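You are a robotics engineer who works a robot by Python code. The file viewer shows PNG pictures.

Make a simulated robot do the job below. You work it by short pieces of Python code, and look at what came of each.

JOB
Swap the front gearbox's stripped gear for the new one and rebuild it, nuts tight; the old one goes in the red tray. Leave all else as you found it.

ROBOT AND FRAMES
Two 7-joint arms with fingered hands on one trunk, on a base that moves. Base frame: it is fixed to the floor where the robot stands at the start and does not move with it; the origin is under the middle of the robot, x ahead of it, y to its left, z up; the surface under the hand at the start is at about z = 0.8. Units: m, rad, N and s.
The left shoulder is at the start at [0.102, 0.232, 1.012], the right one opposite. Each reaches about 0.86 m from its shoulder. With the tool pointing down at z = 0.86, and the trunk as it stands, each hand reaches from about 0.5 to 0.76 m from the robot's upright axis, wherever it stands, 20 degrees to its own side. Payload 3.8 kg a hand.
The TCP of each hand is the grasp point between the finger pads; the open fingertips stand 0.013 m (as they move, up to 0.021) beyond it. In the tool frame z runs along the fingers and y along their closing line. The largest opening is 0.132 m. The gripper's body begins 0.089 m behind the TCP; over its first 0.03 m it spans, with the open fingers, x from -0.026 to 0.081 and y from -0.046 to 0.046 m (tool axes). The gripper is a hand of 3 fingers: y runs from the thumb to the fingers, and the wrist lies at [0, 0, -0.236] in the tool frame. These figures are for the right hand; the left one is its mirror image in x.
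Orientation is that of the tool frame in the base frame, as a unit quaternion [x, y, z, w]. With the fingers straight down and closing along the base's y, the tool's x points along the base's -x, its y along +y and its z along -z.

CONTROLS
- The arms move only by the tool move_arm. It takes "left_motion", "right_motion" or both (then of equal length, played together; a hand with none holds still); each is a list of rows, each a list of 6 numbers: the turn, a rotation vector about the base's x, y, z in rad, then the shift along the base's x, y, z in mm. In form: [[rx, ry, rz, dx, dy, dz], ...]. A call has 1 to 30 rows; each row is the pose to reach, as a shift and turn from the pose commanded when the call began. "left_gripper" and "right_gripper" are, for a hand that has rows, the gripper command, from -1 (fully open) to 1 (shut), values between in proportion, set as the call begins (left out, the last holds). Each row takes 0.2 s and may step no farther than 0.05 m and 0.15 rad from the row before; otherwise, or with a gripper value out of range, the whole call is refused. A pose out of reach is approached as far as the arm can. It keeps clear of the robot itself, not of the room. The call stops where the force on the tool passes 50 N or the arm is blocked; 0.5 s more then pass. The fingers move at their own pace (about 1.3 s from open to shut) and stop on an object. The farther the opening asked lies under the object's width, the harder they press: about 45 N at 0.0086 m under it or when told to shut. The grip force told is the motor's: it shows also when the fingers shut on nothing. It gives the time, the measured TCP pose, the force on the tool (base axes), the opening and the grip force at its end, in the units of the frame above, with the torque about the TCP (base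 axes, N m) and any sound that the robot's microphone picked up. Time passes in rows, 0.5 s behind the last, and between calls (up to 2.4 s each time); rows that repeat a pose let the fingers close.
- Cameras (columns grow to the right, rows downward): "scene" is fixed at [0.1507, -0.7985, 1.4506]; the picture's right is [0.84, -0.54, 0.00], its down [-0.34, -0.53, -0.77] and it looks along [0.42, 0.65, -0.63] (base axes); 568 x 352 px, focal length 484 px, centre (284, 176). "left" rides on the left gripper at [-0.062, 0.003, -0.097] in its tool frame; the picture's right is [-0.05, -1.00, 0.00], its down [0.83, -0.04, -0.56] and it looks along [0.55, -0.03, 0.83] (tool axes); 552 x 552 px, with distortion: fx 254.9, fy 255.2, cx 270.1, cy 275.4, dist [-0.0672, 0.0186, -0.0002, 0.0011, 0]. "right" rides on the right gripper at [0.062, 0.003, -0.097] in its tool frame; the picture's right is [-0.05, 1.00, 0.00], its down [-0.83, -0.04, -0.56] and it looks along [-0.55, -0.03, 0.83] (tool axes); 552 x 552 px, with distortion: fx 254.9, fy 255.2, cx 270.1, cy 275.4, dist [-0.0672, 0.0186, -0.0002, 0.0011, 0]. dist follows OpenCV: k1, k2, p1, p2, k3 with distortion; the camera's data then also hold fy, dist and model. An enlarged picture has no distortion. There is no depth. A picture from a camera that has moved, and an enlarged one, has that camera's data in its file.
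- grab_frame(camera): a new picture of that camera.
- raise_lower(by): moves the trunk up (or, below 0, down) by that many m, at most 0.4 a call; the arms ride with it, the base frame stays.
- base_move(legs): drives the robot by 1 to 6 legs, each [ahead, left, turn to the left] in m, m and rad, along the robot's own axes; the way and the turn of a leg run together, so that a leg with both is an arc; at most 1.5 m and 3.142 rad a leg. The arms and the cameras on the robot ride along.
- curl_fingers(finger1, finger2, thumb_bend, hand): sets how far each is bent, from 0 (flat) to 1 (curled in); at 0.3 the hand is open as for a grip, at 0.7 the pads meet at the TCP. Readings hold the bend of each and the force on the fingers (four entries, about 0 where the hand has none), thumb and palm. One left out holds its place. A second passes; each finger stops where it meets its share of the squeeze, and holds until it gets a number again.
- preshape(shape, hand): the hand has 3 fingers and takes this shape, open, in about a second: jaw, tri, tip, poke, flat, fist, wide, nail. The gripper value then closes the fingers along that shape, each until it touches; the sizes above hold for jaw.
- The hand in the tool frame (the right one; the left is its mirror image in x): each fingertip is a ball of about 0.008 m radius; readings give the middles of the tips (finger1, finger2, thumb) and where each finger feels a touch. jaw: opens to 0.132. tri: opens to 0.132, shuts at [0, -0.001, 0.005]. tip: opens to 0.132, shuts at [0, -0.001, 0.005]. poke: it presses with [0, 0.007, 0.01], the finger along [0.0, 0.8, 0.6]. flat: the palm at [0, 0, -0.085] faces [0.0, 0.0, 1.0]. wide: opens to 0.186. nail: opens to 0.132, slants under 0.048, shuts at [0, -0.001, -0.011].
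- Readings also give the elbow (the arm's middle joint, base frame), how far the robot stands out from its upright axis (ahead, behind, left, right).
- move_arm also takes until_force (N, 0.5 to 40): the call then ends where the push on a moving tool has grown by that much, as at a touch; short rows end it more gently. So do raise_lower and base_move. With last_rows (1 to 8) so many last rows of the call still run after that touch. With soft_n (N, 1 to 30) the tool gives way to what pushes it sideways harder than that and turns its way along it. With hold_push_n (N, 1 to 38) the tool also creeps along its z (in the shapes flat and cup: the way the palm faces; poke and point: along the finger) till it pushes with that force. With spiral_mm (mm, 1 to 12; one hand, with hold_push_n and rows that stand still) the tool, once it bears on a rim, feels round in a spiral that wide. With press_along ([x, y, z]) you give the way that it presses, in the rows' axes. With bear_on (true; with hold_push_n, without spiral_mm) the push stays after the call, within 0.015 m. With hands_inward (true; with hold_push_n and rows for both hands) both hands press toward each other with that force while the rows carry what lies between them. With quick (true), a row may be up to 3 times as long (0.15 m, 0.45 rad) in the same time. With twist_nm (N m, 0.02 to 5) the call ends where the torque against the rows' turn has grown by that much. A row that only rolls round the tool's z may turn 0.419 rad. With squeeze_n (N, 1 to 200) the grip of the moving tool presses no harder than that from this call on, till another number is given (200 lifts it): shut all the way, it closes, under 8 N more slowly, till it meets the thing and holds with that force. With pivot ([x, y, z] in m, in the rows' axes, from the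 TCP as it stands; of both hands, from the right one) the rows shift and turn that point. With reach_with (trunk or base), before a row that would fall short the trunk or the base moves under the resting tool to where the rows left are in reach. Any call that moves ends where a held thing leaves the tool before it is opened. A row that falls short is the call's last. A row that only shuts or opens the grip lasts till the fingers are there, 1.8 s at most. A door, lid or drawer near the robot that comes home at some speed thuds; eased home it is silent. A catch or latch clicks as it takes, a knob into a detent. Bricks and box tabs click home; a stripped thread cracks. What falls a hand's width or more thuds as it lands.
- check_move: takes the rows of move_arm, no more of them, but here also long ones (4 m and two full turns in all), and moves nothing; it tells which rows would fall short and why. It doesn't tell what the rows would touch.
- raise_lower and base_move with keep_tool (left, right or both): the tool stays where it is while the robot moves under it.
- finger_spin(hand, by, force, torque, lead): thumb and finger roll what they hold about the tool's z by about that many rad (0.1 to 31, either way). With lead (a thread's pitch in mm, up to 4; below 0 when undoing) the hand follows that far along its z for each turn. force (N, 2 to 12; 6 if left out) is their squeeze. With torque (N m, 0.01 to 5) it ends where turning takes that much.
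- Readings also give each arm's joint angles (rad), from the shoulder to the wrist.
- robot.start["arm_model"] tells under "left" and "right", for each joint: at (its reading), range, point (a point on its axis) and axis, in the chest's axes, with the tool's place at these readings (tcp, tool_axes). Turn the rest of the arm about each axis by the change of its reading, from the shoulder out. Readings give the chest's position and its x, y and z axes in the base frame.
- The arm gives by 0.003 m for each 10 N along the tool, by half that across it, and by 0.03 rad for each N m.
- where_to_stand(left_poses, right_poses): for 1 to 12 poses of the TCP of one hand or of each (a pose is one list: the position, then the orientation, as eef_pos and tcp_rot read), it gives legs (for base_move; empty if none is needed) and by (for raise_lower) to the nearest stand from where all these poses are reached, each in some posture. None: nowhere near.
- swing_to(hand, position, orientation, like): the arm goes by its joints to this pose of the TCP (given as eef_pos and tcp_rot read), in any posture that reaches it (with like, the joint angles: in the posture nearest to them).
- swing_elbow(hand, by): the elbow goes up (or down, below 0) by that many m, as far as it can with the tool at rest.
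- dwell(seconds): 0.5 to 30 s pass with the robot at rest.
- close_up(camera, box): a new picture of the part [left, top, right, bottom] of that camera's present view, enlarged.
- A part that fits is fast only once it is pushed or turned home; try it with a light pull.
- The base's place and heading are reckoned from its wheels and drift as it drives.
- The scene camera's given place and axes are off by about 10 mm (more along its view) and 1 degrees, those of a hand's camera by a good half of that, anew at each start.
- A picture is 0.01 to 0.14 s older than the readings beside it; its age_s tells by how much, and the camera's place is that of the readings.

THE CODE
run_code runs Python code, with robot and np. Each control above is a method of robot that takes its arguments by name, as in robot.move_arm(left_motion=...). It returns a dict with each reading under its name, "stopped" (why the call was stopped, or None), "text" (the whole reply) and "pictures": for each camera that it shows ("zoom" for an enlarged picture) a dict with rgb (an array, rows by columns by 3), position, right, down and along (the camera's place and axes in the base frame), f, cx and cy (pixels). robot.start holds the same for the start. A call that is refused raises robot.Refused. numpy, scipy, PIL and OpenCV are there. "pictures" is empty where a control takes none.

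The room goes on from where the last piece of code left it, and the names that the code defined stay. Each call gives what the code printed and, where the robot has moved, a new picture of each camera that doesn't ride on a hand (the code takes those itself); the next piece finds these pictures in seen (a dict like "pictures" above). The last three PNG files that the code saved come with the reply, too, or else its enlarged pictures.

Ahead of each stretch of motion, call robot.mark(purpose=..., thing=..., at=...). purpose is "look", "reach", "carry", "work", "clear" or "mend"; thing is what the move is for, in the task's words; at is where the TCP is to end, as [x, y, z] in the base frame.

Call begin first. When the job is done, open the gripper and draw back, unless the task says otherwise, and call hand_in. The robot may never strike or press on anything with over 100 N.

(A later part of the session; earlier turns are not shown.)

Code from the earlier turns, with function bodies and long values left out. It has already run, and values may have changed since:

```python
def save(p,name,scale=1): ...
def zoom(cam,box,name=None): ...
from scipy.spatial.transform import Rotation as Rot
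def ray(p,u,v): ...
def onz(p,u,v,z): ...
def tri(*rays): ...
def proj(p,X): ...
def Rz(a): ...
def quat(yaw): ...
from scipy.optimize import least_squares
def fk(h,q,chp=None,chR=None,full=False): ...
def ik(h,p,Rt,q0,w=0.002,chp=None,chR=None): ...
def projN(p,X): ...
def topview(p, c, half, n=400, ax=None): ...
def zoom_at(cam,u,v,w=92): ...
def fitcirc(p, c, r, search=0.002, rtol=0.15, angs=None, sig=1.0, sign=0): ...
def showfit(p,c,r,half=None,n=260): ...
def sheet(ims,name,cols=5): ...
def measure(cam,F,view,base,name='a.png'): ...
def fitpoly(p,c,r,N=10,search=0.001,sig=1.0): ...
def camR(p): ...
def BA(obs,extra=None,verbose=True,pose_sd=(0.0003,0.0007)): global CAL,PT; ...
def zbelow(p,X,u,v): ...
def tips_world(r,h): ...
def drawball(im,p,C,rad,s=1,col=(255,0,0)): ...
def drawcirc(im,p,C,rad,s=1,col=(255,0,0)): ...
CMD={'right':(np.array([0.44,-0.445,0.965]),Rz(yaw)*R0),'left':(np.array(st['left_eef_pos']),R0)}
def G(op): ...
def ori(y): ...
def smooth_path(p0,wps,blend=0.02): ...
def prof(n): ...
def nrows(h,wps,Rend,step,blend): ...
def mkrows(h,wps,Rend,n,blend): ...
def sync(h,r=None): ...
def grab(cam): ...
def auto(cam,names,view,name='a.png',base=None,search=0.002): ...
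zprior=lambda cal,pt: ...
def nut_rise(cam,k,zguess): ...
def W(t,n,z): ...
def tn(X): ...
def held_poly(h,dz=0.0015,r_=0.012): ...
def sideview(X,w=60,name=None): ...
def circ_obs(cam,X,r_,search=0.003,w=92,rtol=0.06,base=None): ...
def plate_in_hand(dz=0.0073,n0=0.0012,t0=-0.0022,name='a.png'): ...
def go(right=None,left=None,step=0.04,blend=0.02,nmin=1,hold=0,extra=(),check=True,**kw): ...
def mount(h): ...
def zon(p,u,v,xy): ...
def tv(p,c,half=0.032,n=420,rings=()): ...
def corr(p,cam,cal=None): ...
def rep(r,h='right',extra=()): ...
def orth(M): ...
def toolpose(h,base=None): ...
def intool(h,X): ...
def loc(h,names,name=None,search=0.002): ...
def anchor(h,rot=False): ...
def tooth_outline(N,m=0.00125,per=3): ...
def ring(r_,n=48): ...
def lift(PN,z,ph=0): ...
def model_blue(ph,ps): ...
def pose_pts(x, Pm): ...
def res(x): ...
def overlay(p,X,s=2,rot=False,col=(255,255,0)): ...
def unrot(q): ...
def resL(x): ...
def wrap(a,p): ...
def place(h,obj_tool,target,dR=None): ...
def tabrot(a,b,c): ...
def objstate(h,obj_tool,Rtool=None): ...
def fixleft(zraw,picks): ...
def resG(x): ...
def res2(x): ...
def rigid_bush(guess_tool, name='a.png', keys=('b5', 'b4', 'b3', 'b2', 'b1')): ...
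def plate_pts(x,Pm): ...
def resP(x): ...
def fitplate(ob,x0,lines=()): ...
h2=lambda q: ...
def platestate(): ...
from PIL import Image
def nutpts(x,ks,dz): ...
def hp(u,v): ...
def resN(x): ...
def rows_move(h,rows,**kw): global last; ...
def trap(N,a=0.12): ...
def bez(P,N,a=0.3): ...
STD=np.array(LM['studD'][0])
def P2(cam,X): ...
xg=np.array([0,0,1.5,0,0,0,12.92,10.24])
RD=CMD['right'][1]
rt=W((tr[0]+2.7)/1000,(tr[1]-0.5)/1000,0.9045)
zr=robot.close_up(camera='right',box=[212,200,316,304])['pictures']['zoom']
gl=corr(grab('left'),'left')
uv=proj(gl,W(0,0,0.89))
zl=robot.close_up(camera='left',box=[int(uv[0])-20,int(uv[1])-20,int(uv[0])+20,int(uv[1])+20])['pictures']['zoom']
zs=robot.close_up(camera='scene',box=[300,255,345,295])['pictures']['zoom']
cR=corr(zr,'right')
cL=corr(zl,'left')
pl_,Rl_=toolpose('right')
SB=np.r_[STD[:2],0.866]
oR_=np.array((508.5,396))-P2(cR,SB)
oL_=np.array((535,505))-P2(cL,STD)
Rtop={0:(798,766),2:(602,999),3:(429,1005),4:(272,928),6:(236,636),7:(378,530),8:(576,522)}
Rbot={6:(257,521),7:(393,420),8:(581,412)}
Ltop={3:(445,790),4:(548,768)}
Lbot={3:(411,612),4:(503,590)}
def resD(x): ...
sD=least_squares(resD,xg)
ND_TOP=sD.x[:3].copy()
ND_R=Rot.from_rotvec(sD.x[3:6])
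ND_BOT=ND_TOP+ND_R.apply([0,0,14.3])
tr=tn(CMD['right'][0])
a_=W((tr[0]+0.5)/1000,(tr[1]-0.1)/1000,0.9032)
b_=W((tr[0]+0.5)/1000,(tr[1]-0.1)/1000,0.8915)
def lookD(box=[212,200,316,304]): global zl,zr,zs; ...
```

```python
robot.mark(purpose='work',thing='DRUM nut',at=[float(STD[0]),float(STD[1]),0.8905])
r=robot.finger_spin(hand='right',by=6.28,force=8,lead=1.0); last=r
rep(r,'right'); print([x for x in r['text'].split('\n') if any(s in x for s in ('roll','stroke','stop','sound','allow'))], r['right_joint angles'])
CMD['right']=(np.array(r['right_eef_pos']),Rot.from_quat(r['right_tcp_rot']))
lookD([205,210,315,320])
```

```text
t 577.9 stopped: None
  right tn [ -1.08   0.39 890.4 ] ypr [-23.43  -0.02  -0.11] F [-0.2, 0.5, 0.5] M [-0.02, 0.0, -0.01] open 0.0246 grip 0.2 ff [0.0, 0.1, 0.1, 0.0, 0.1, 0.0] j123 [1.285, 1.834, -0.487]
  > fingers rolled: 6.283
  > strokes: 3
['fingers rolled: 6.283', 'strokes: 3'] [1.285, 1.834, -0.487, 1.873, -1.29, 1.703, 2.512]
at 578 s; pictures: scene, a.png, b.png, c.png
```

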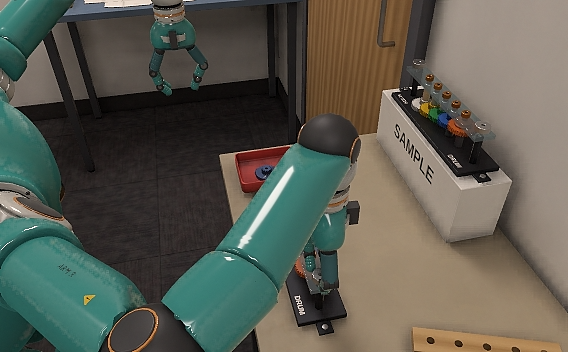

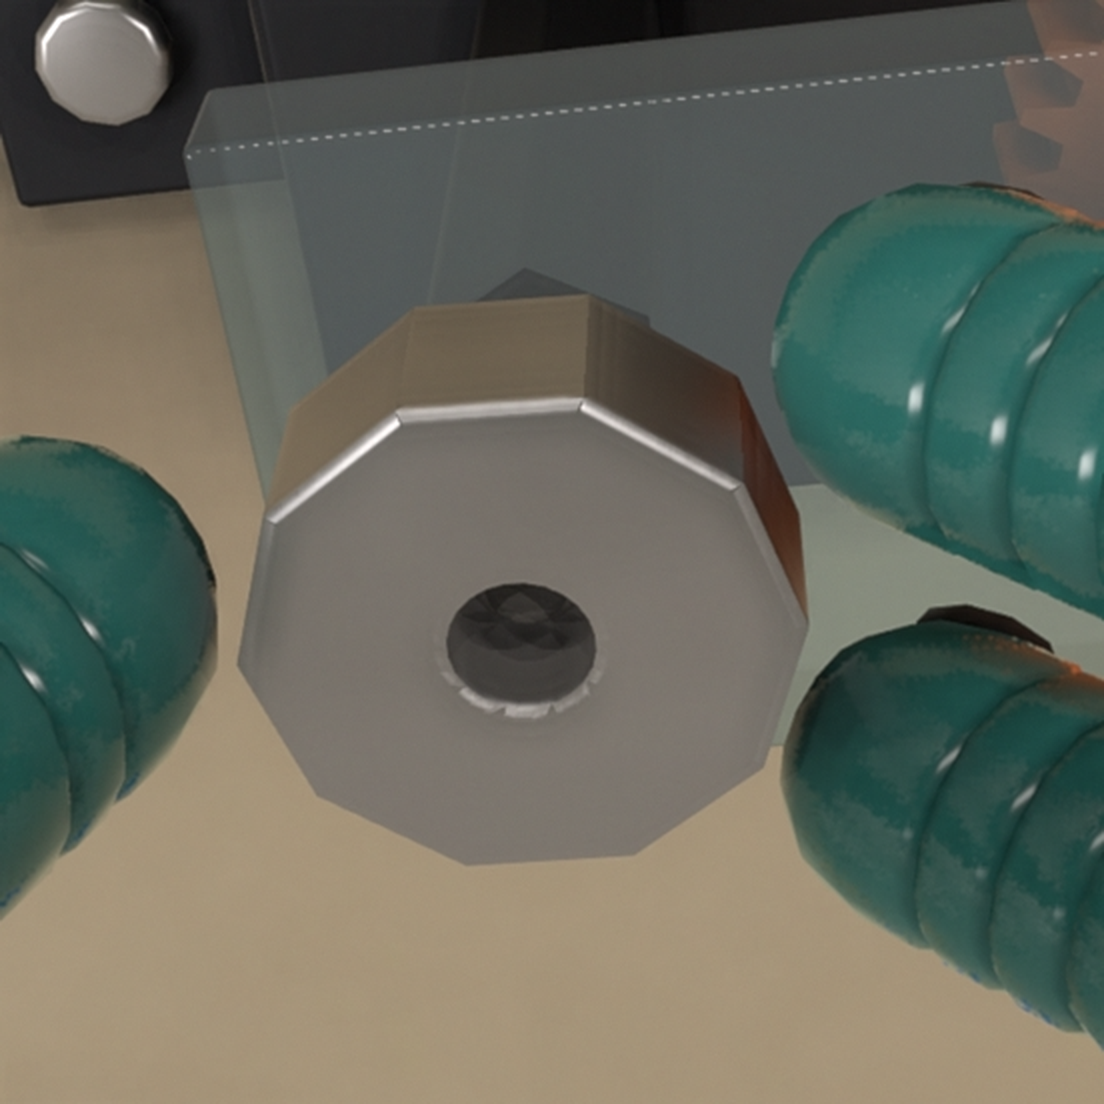

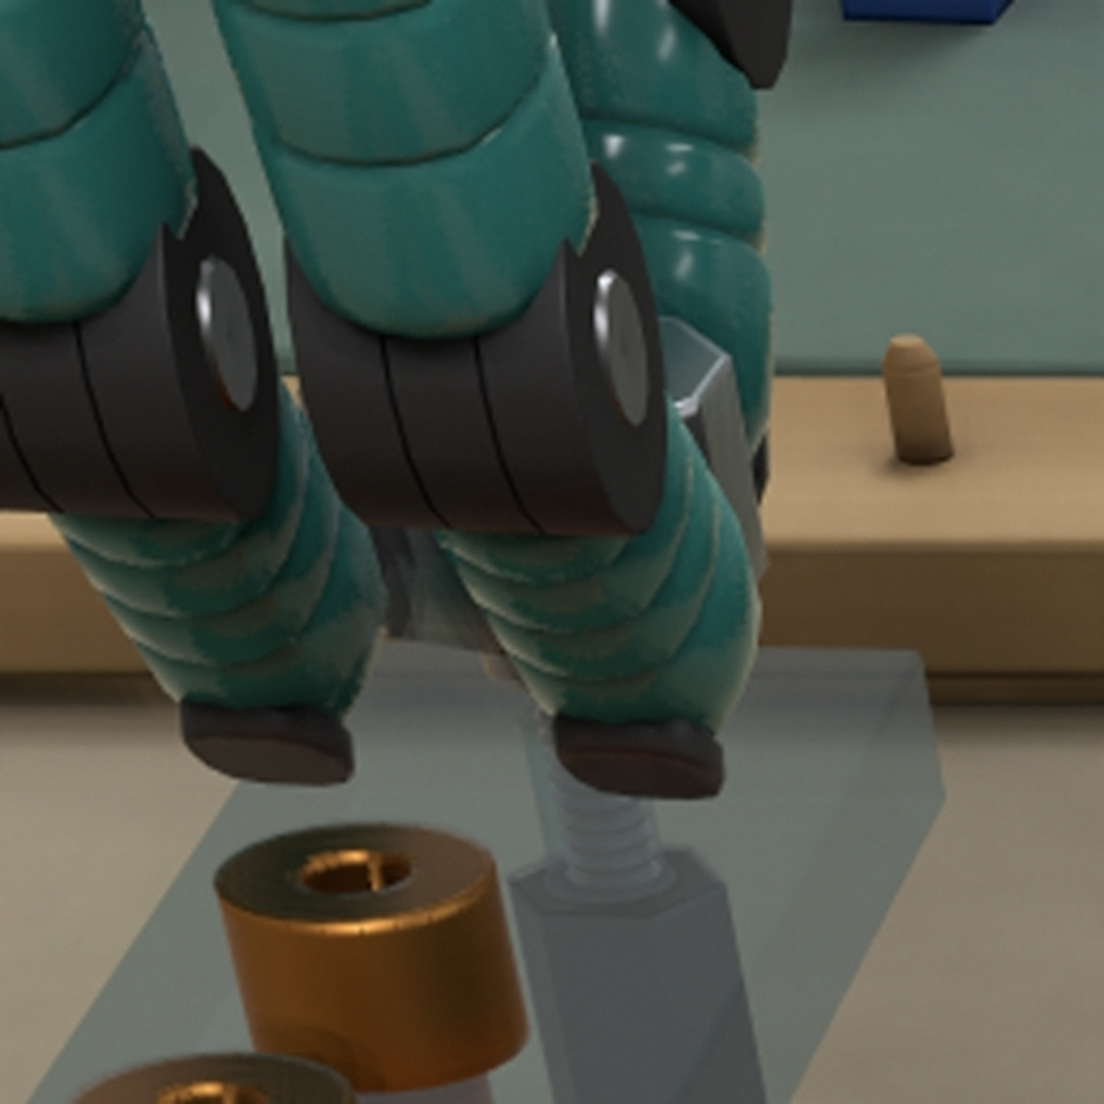

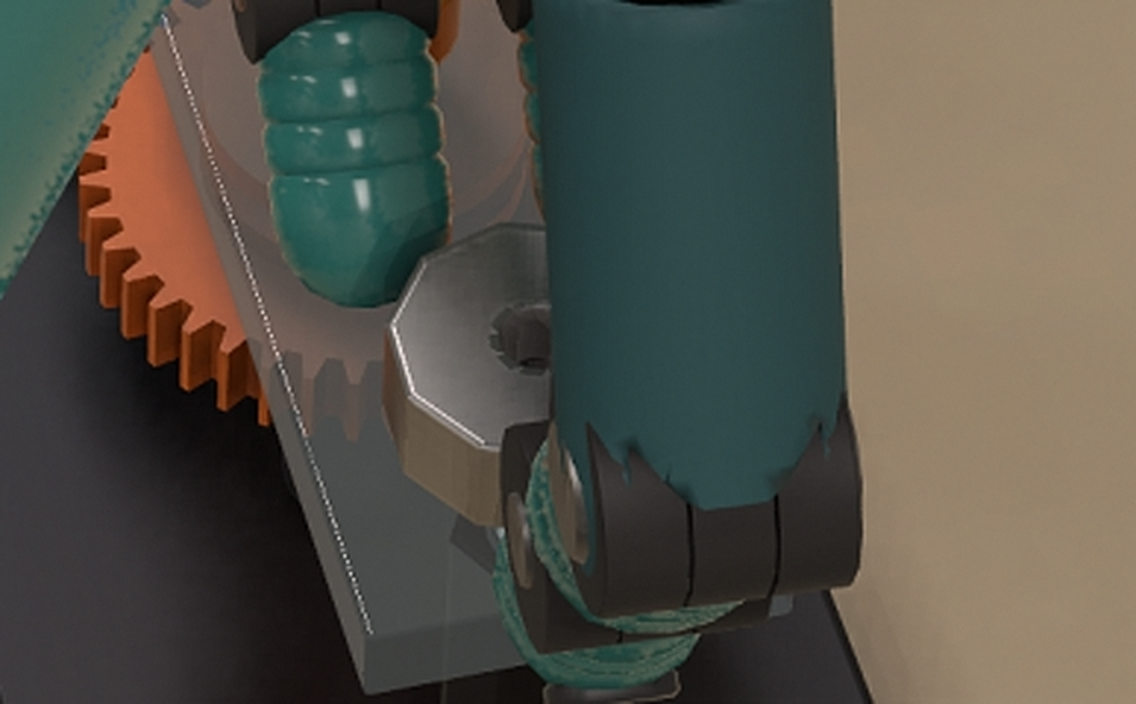

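```python
robot.mark(purpose='work',thing='DRUM nut',at=[float(STD[0]),float(STD[1]),0.889])
r=robot.finger_spin(hand='right',by=18.6,force=8,lead=0.45,torque=0.12); last=r
rep(r,'right'); print([x for x in r['text'].split('\n') if any(s in x for s in ('roll','stroke','stop','sound','allow'))], r['right_joint angles'])
CMD['right']=(np.array(r['right_eef_pos']),Rot.from_quat(r['right_tcp_rot']))
lookD([205,210,315,320])
```

```text
t 646.2 stopped: None
  right tn [  0.65  -0.12 886.6 ] ypr [-9.4  -0.04 -0.46] F [0.1, -0.5, 0.8] M [0.01, 0.02, 0.0] open 0.0228 grip 0.1 ff [0.2, 0.3, 0.1, 0.0, 0.0, 0.0] j123 [1.131, 1.789, -0.3]
  > fingers rolled: 18.605
  > strokes: 7
['fingers rolled: 18.605', 'strokes: 7'] [1.131, 1.789, -0.3, 1.873, -1.326, 1.747, 2.286]
at 646 s; pictures: scene, a.png, b.png, c.png
```

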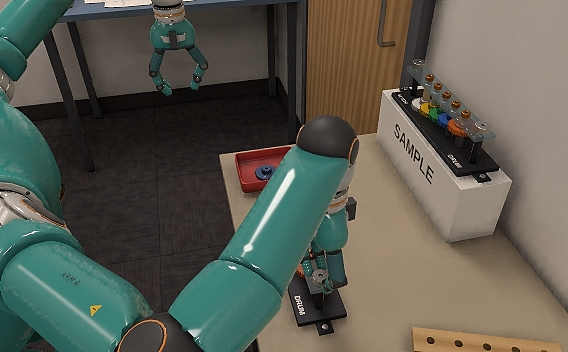

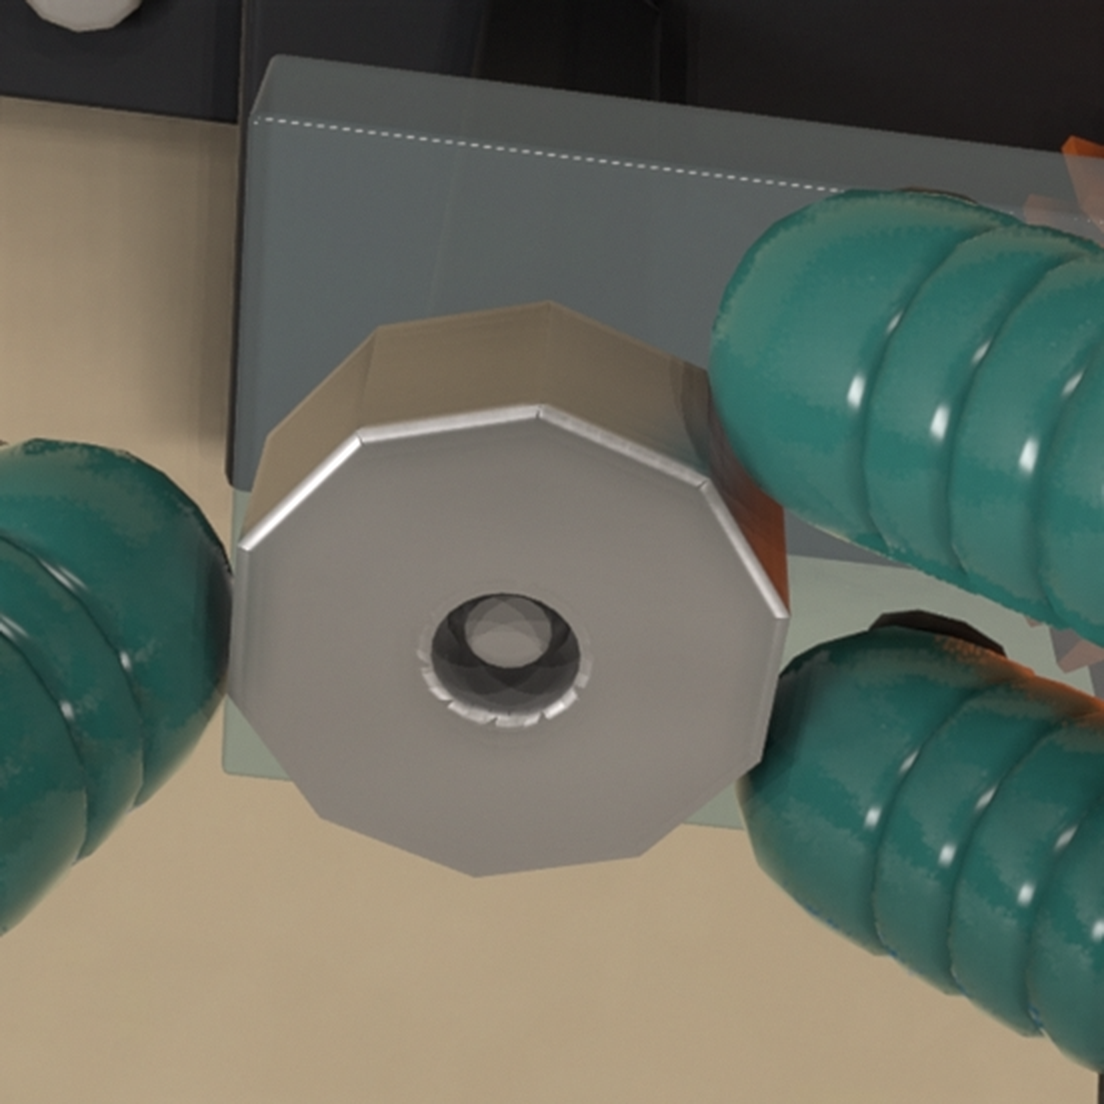

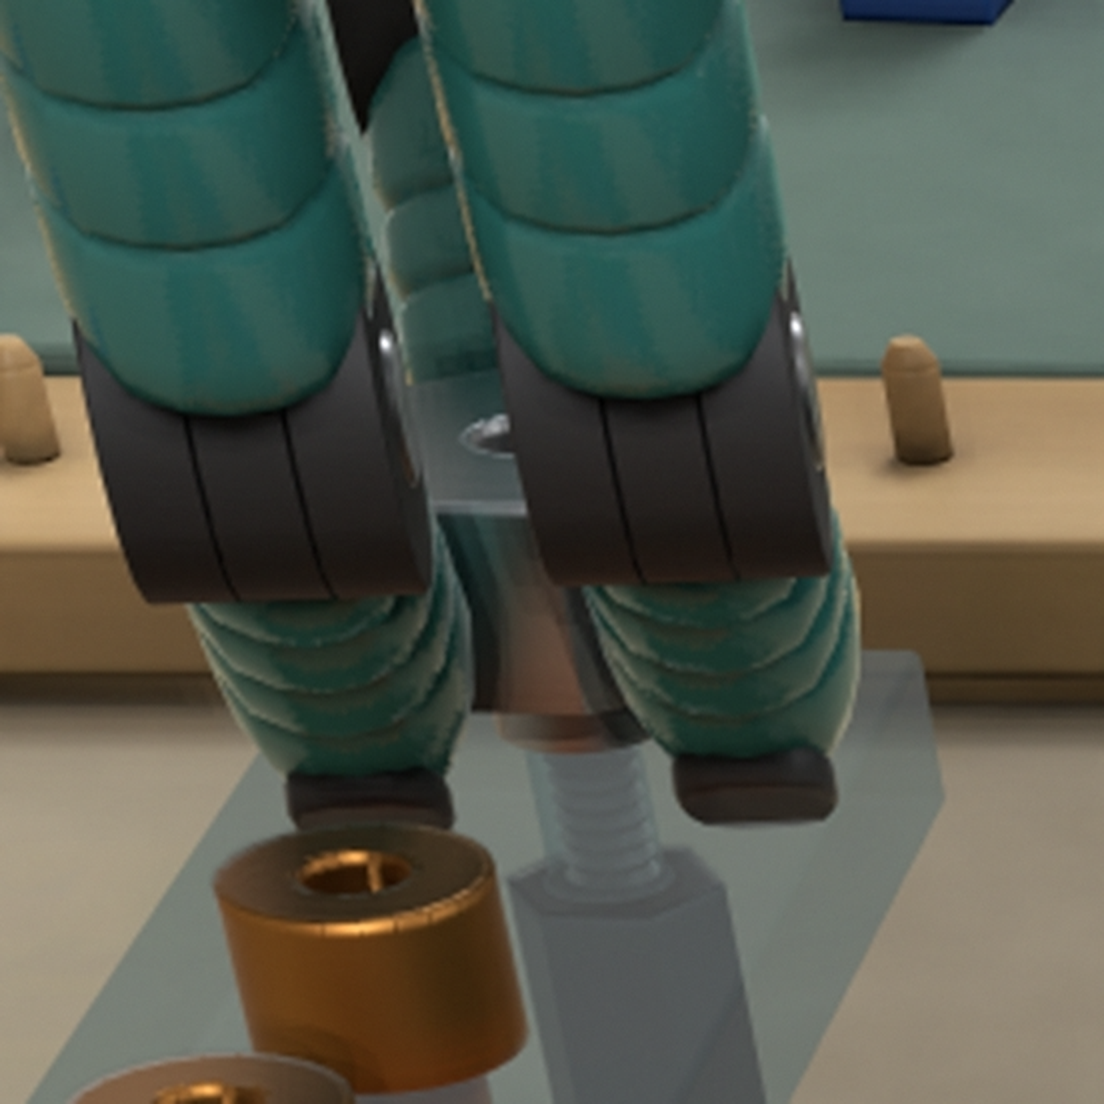

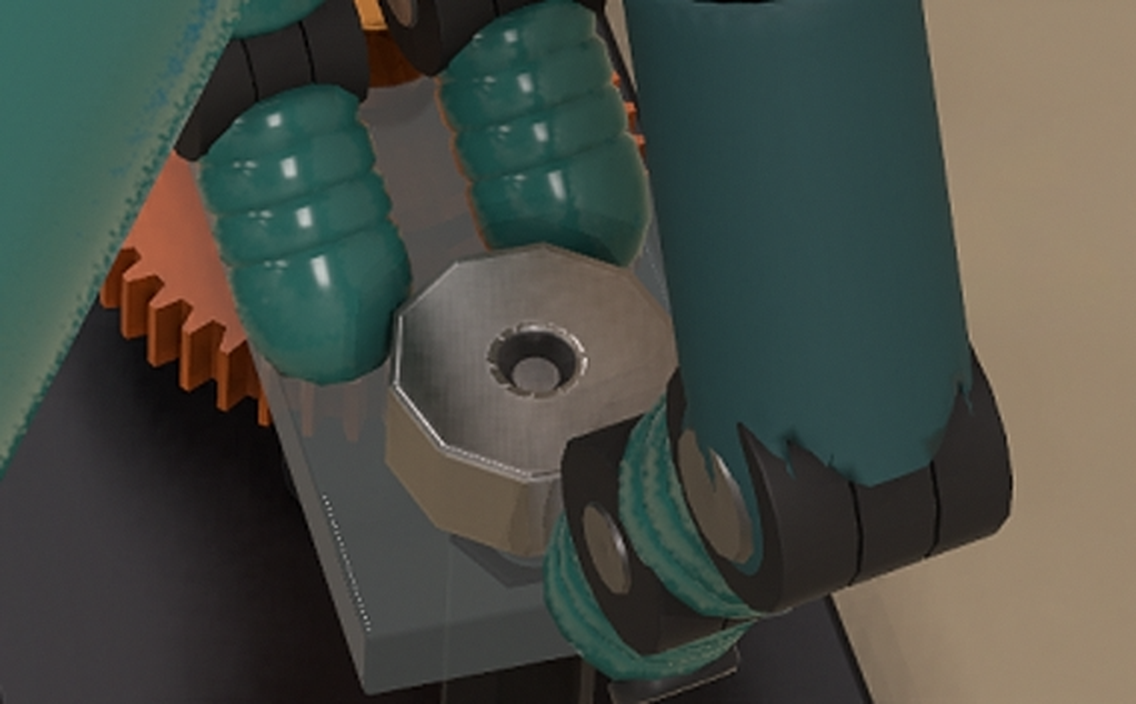

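```python
robot.mark(purpose='work',thing='DRUM nut',at=[float(STD[0]),float(STD[1]),0.889])
back=np.radians(150)
rows=[[0,0,0.1,0,0,2.0]]+[[0,0,0.1+(back-0.1)*(i+1)/7,0,0,2.0] for i in range(7)]
r=rows_move('right',rows,right_gripper=float(G(0.028)))
print(r['right_joint angles'],[x for x in r['text'].split('\n') if 'allow' in x])
r=rows_move('right',[[0,0,0,0,0,0]],right_gripper=1,squeeze_n=25)
print(r['right_fingertips'],r.get('right_touch'))
zr=robot.close_up(camera='right',box=[205,210,315,320])['pictures']['zoom']
Image.fromarray(zr['rgb']).resize((1104,1104),Image.LANCZOS).save('d.png')
rows=[[0,0,-0.07*(i+1),0,0,0] for i in range(30)]
r=rows_move('right',rows,twist_nm=0.21)
print(r['right_fingertips'],r.get('right_touch'),[x for x in r['text'].split('\n') if 'sound' in x or 'stop' in x or 'allow' in x])
zr=robot.close_up(camera='right',box=[205,210,315,320])['pictures']['zoom']
Image.fromarray(zr['rgb']).resize((1104,1104),Image.LANCZOS).save('a.png')
zs=robot.close_up(camera='scene',box=[300,255,345,295])['pictures']['zoom']
Image.fromarray(zs['rgb']).resize((1136,704),Image.LANCZOS).save('c.png')
```

```text
t 648.3 stopped: None
  right tn [  0.46   1.12 889.4 ] ypr [140.59  -0.19  -0.18] F [0.2, 0.4, 0.1] M [0.01, -0.03, -0.02] open 0.0278 grip 0.0 ff [0.0, 0.0, 0.0, 0.0, 0.0, 0.0] j123 [1.073, 1.756, -0.204]
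[1.073, 1.756, -0.204, 1.859, -1.337, 1.787, -0.33] ["right joints allow a turn about the tool's z of: [3.316, -2.618]"]
t 649.4 stopped: None
  right tn [  0.64   1.05 889.2 ] ypr [140.38  -0.22  -0.28] F [1.1, 2.6, -1.1] M [0.01, 0.03, -0.01] open 0.0171 grip 25.4 ff [7.5, 7.7, 0.0, 0.1, 16.9, 0.0] j123 [1.068, 1.759, -0.202]
[[0.0123, 0.0138, 0.0052], [-0.0118, 0.0139, 0.0049], [0.0007, -0.018, 0.0043]] [[0.008, 0.0088, 0.0057], [-0.0079, 0.0102, 0.0047], [0.0003, -0.0121, 0.0037]]
t 656.9 stopped: stopped in row 26 (right hand): the torque grew by the amount asked; the commanded pose is now the measured one
  right tn [ -0.1    0.15 888.9 ] ypr [39.88 -0.18 -0.19] F [-0.6, 0.7, 0.1] M [0.06, 0.01, 0.23] open 0.0171 grip 25.0 ff [13.9, 12.6, 0.0, 0.0, 23.2, 0.1] j123 [1.122, 1.798, -0.29]
[[0.012, 0.0129, 0.0039], [-0.0118, 0.0139, 0.0049], [0.0007, -0.018, 0.0043]] [[0.0083, 0.0101, 0.004], [-0.0087, 0.0107, 0.0052], [0.0006, -0.0119, 0.0027]] ["right joints allow a turn about the tool's z of: [1.571, -4.363]", 'stopped in row 26 (right hand): the torque grew by the amount asked; the commanded pose is now the measured one']
at 657 s; pictures: scene, d.png, a.png, c.png
```

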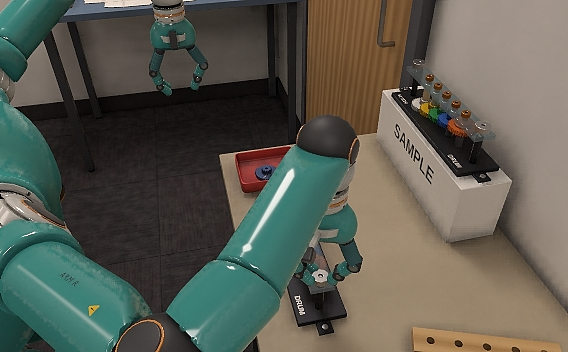

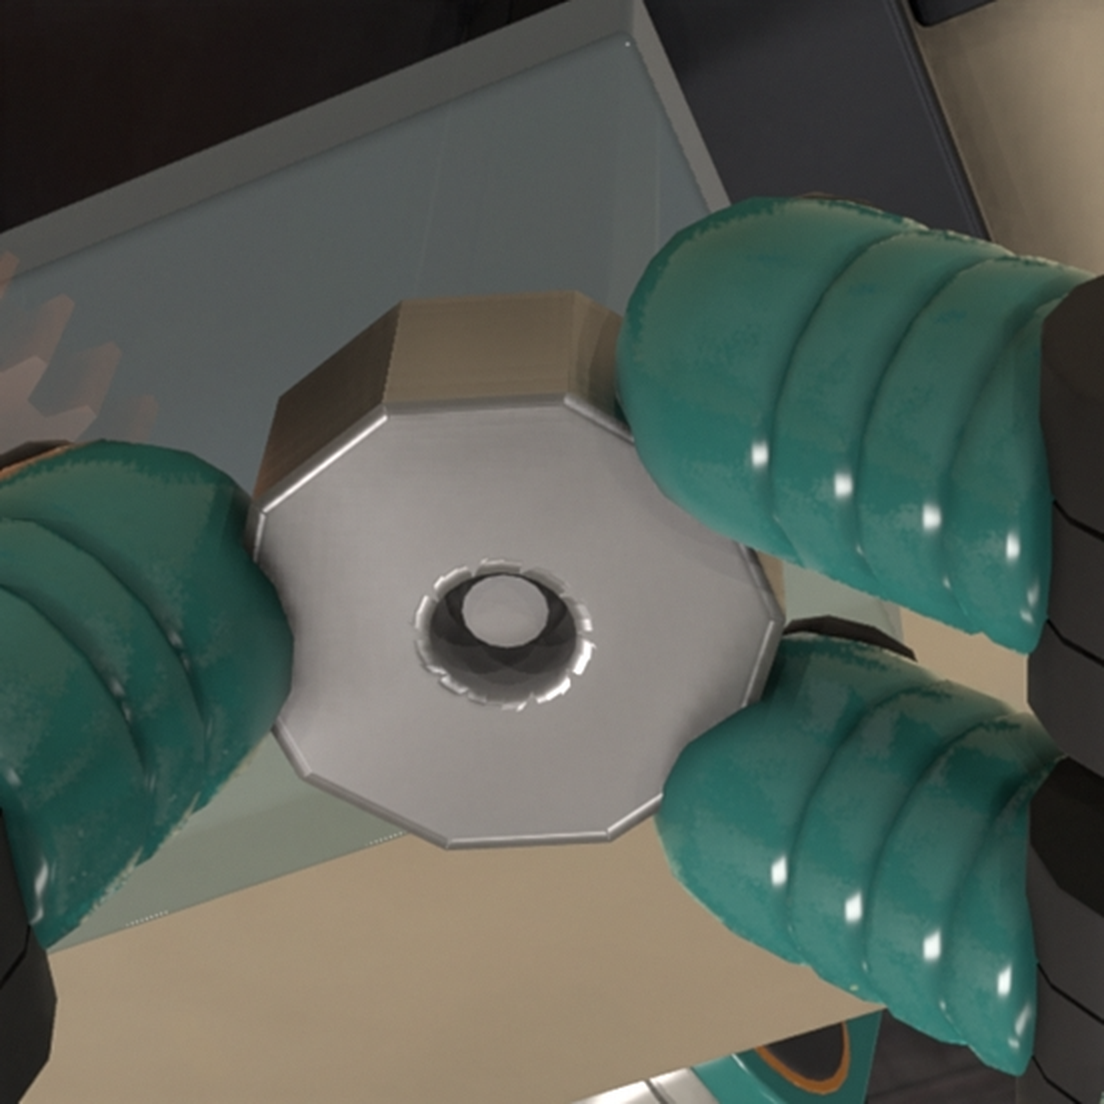

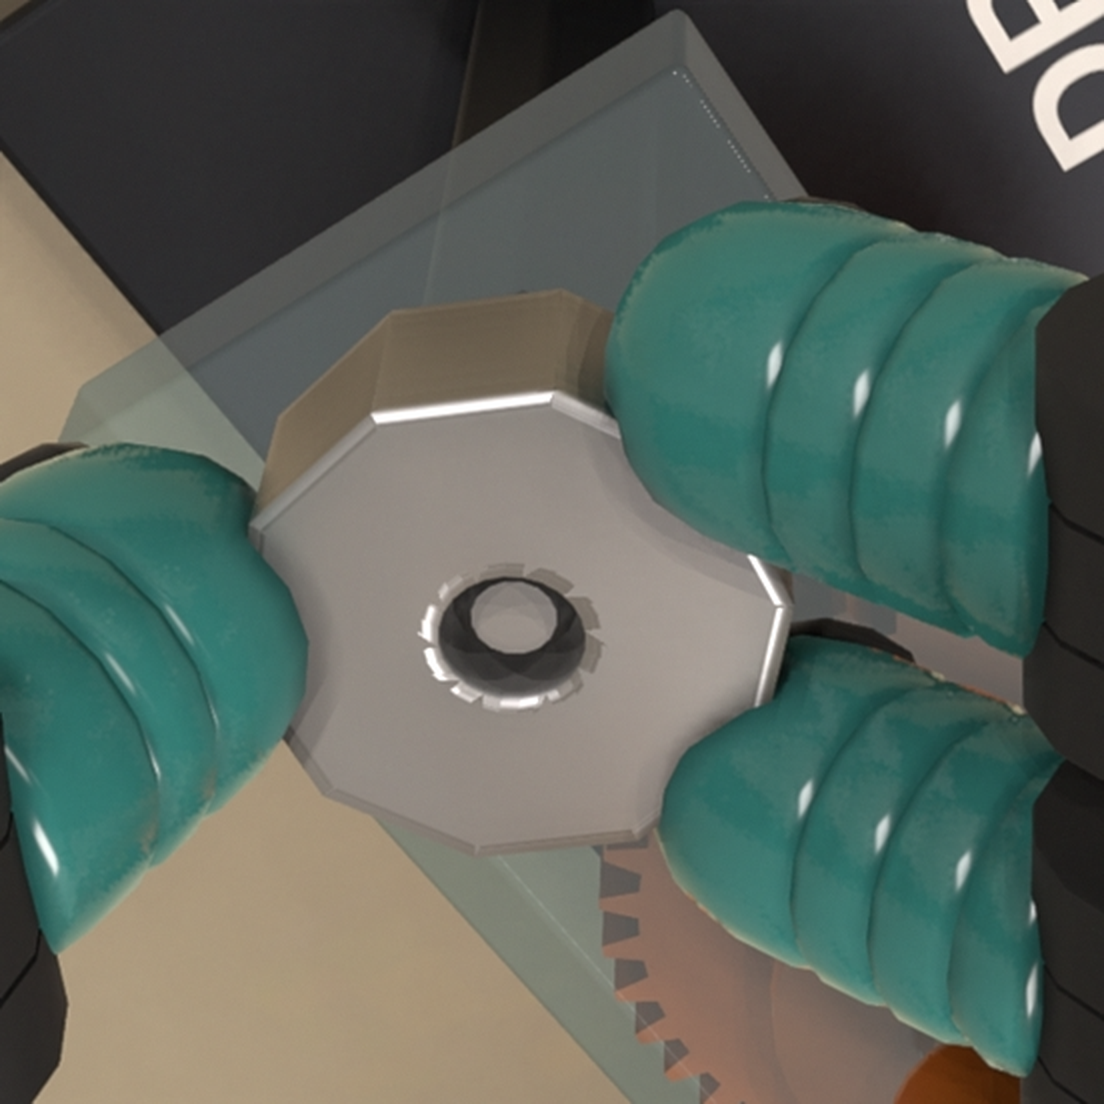

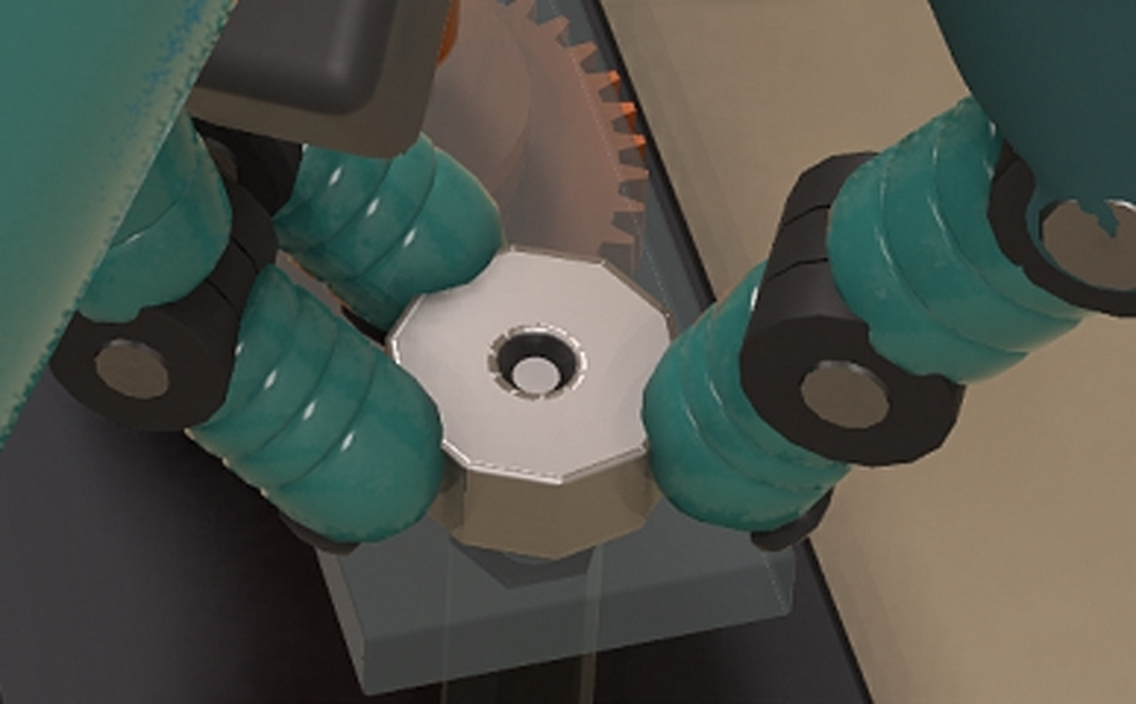

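```python
CMD['right']=(np.array(last['right_eef_pos']),Rot.from_quat(last['right_tcp_rot']))
pe,Re=CMD['right']; end=W(-0.13,-0.05,0.975)
robot.mark(purpose='clear',thing='DRUM nut',at=[float(x) for x in end])
r=rows_move('right',[[0,0,0,0,0,0]],right_gripper=float(G(0.04)))
zr=robot.close_up(camera='right',box=[190,195,330,335])['pictures']['zoom']
Image.fromarray(zr['rgb']).resize((1104,1104),Image.LANCZOS).save('d.png')
r=go(right=dict(p=[pe+[0,0,0.055],end],R=ori(np.radians(62))),step=0.03,blend=0.025)
save(grab('right'),'a.png',2); save(grab('left'),'b.png',2)
```

```text
t 658.0 stopped: None
  right tn [ -0.1    0.15 889.1 ] ypr [39.52 -0.25 -0.33] F [-0.9, -0.3, -0.2] M [0.03, -0.01, -0.03] open 0.0393 grip 0.2 ff [0.1, 0.1, 0.0, 0.1, 0.1, 0.0] j123 [1.122, 1.798, -0.29]
t 660.3 stopped: None
  right tn [-130.17  -49.54  976.2 ] ypr [61.85 -0.35 -0.08] F [-0.6, 0.0, 0.3] M [-0.01, 0.01, 0.06] open 0.0398 grip 0.0 ff [0.0, 0.0, 0.1, 0.0, 0.1, 0.0] j123 [1.326, 2.37, -0.75]
at 660 s; pictures: scene, d.png, a.png, b.png
```

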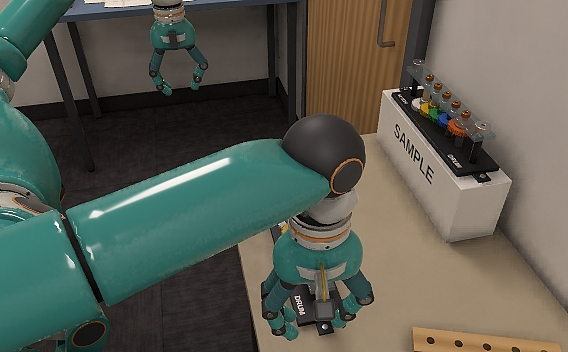

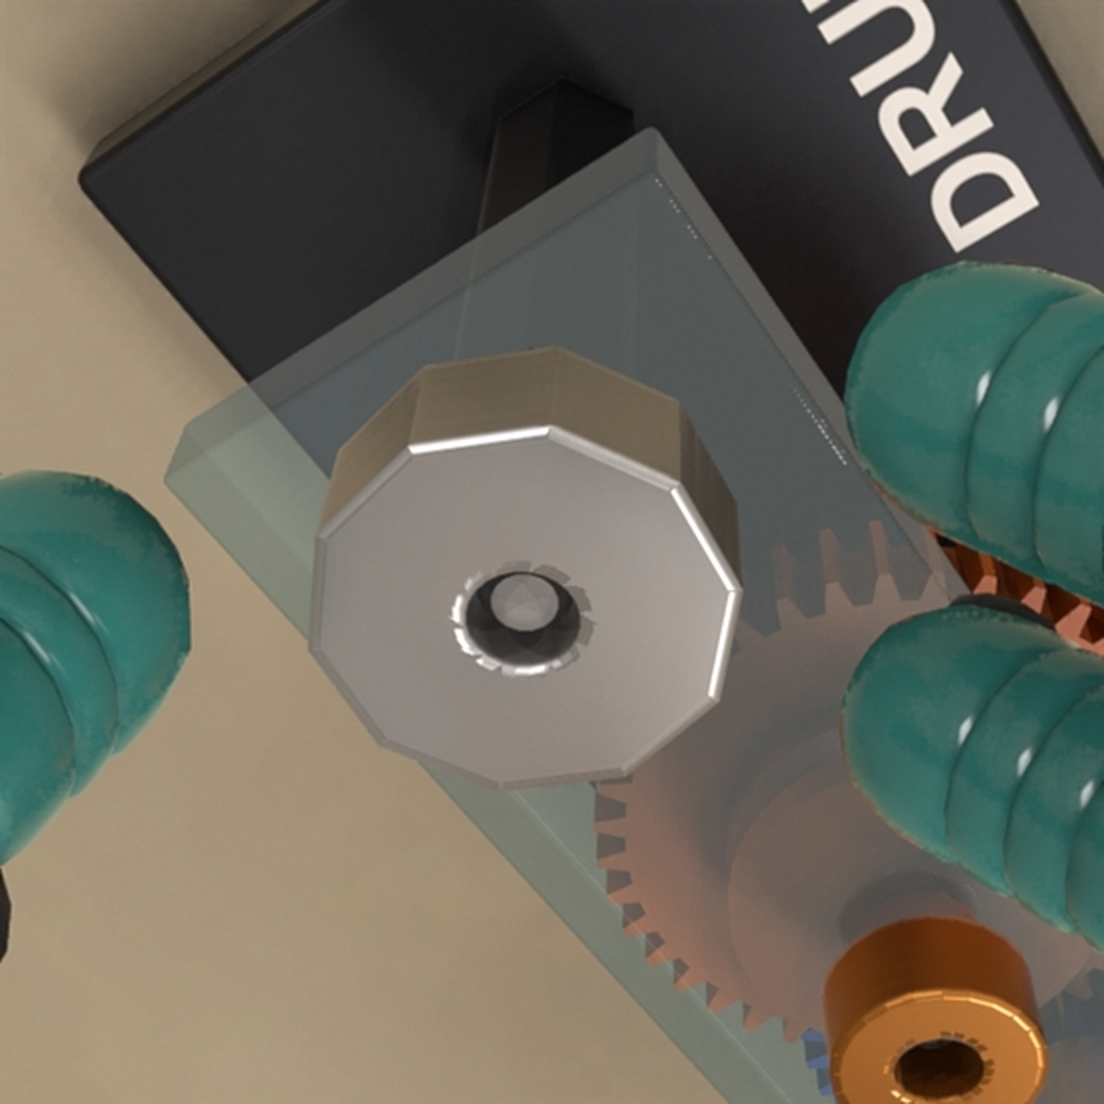

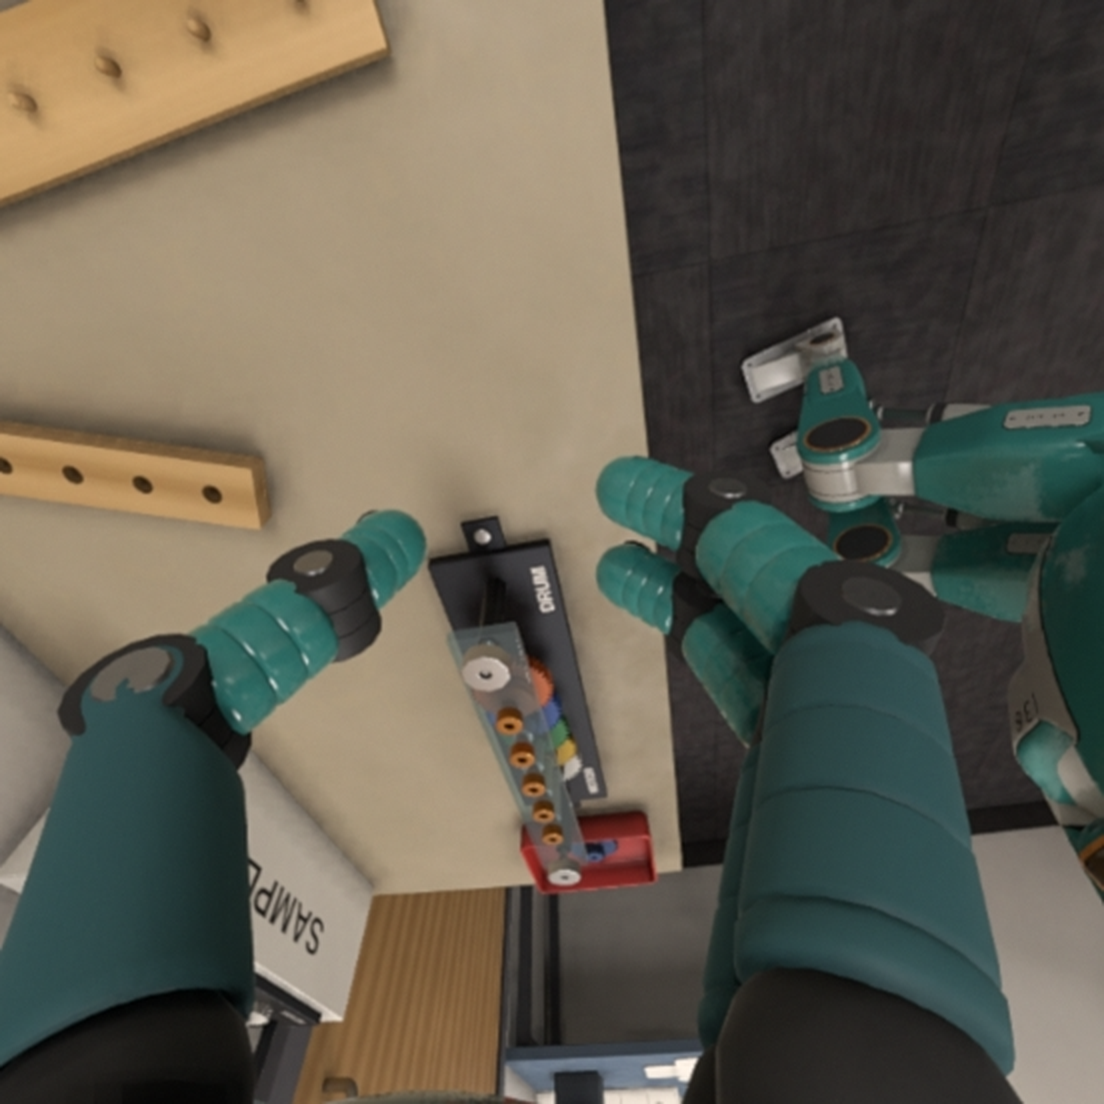

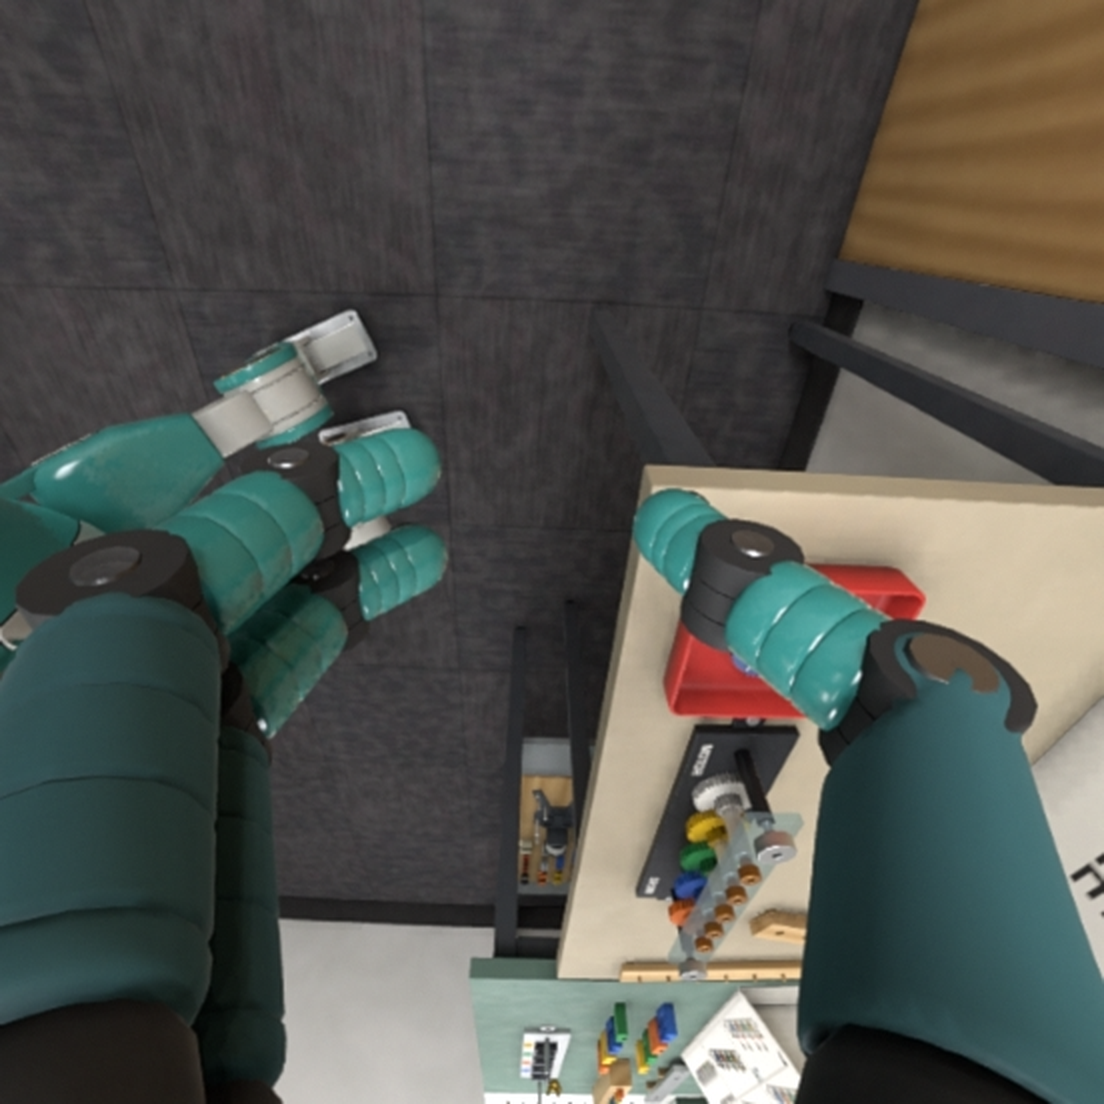

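```python
zl=robot.close_up(camera='left',box=[300,365,430,495])['pictures']['zoom']
Image.fromarray(zl['rgb']).resize((1104,1104),Image.LANCZOS).rotate(180).save('a.png')
zr=robot.close_up(camera='right',box=[195,305,345,455])['pictures']['zoom']
Image.fromarray(zr['rgb']).resize((1104,1104),Image.LANCZOS).rotate(180).save('b.png')
# compare scene with the start
s0=robot.start['pictures']['scene']['rgb']; s1=robot.grab_frame(camera='scene')['pictures']['scene']['rgb']
Image.fromarray(np.vstack([s0,s1])).resize((852,1056),Image.LANCZOS).save('c.png')
print({k:tn(np.array(v)) for k,v in PT.items()})
```

```text
{'b1': array([192.06,  -0.04, 881.97]), 'b2': array([156.97,  -0.12, 881.93]), 'b3': array([121.81,  -0.07, 881.94]), 'b4': array([ 86.91,  -0.03, 881.95]), 'b5': array([ 51.99,  -0.01, 881.93]), 'h1': array([-100.19,  142.17,  819.08]), 'h2': array([-114.37,  179.62,  819.06]), 'h3': array([-128.55,  217.04,  819.06]), 'new': array([-11.38, 187.45, 819.24]), 'nutD': array([  0.  ,   0.  , 887.87]), 'nutM': array([244.14,  -0.  , 887.88]), 'scrD': array([-35.11,   0.24, 807.84]), 'scrM': array([279.06,  -0.04, 807.83])}
at 660 s; pictures: a.png, b.png, c.png
```

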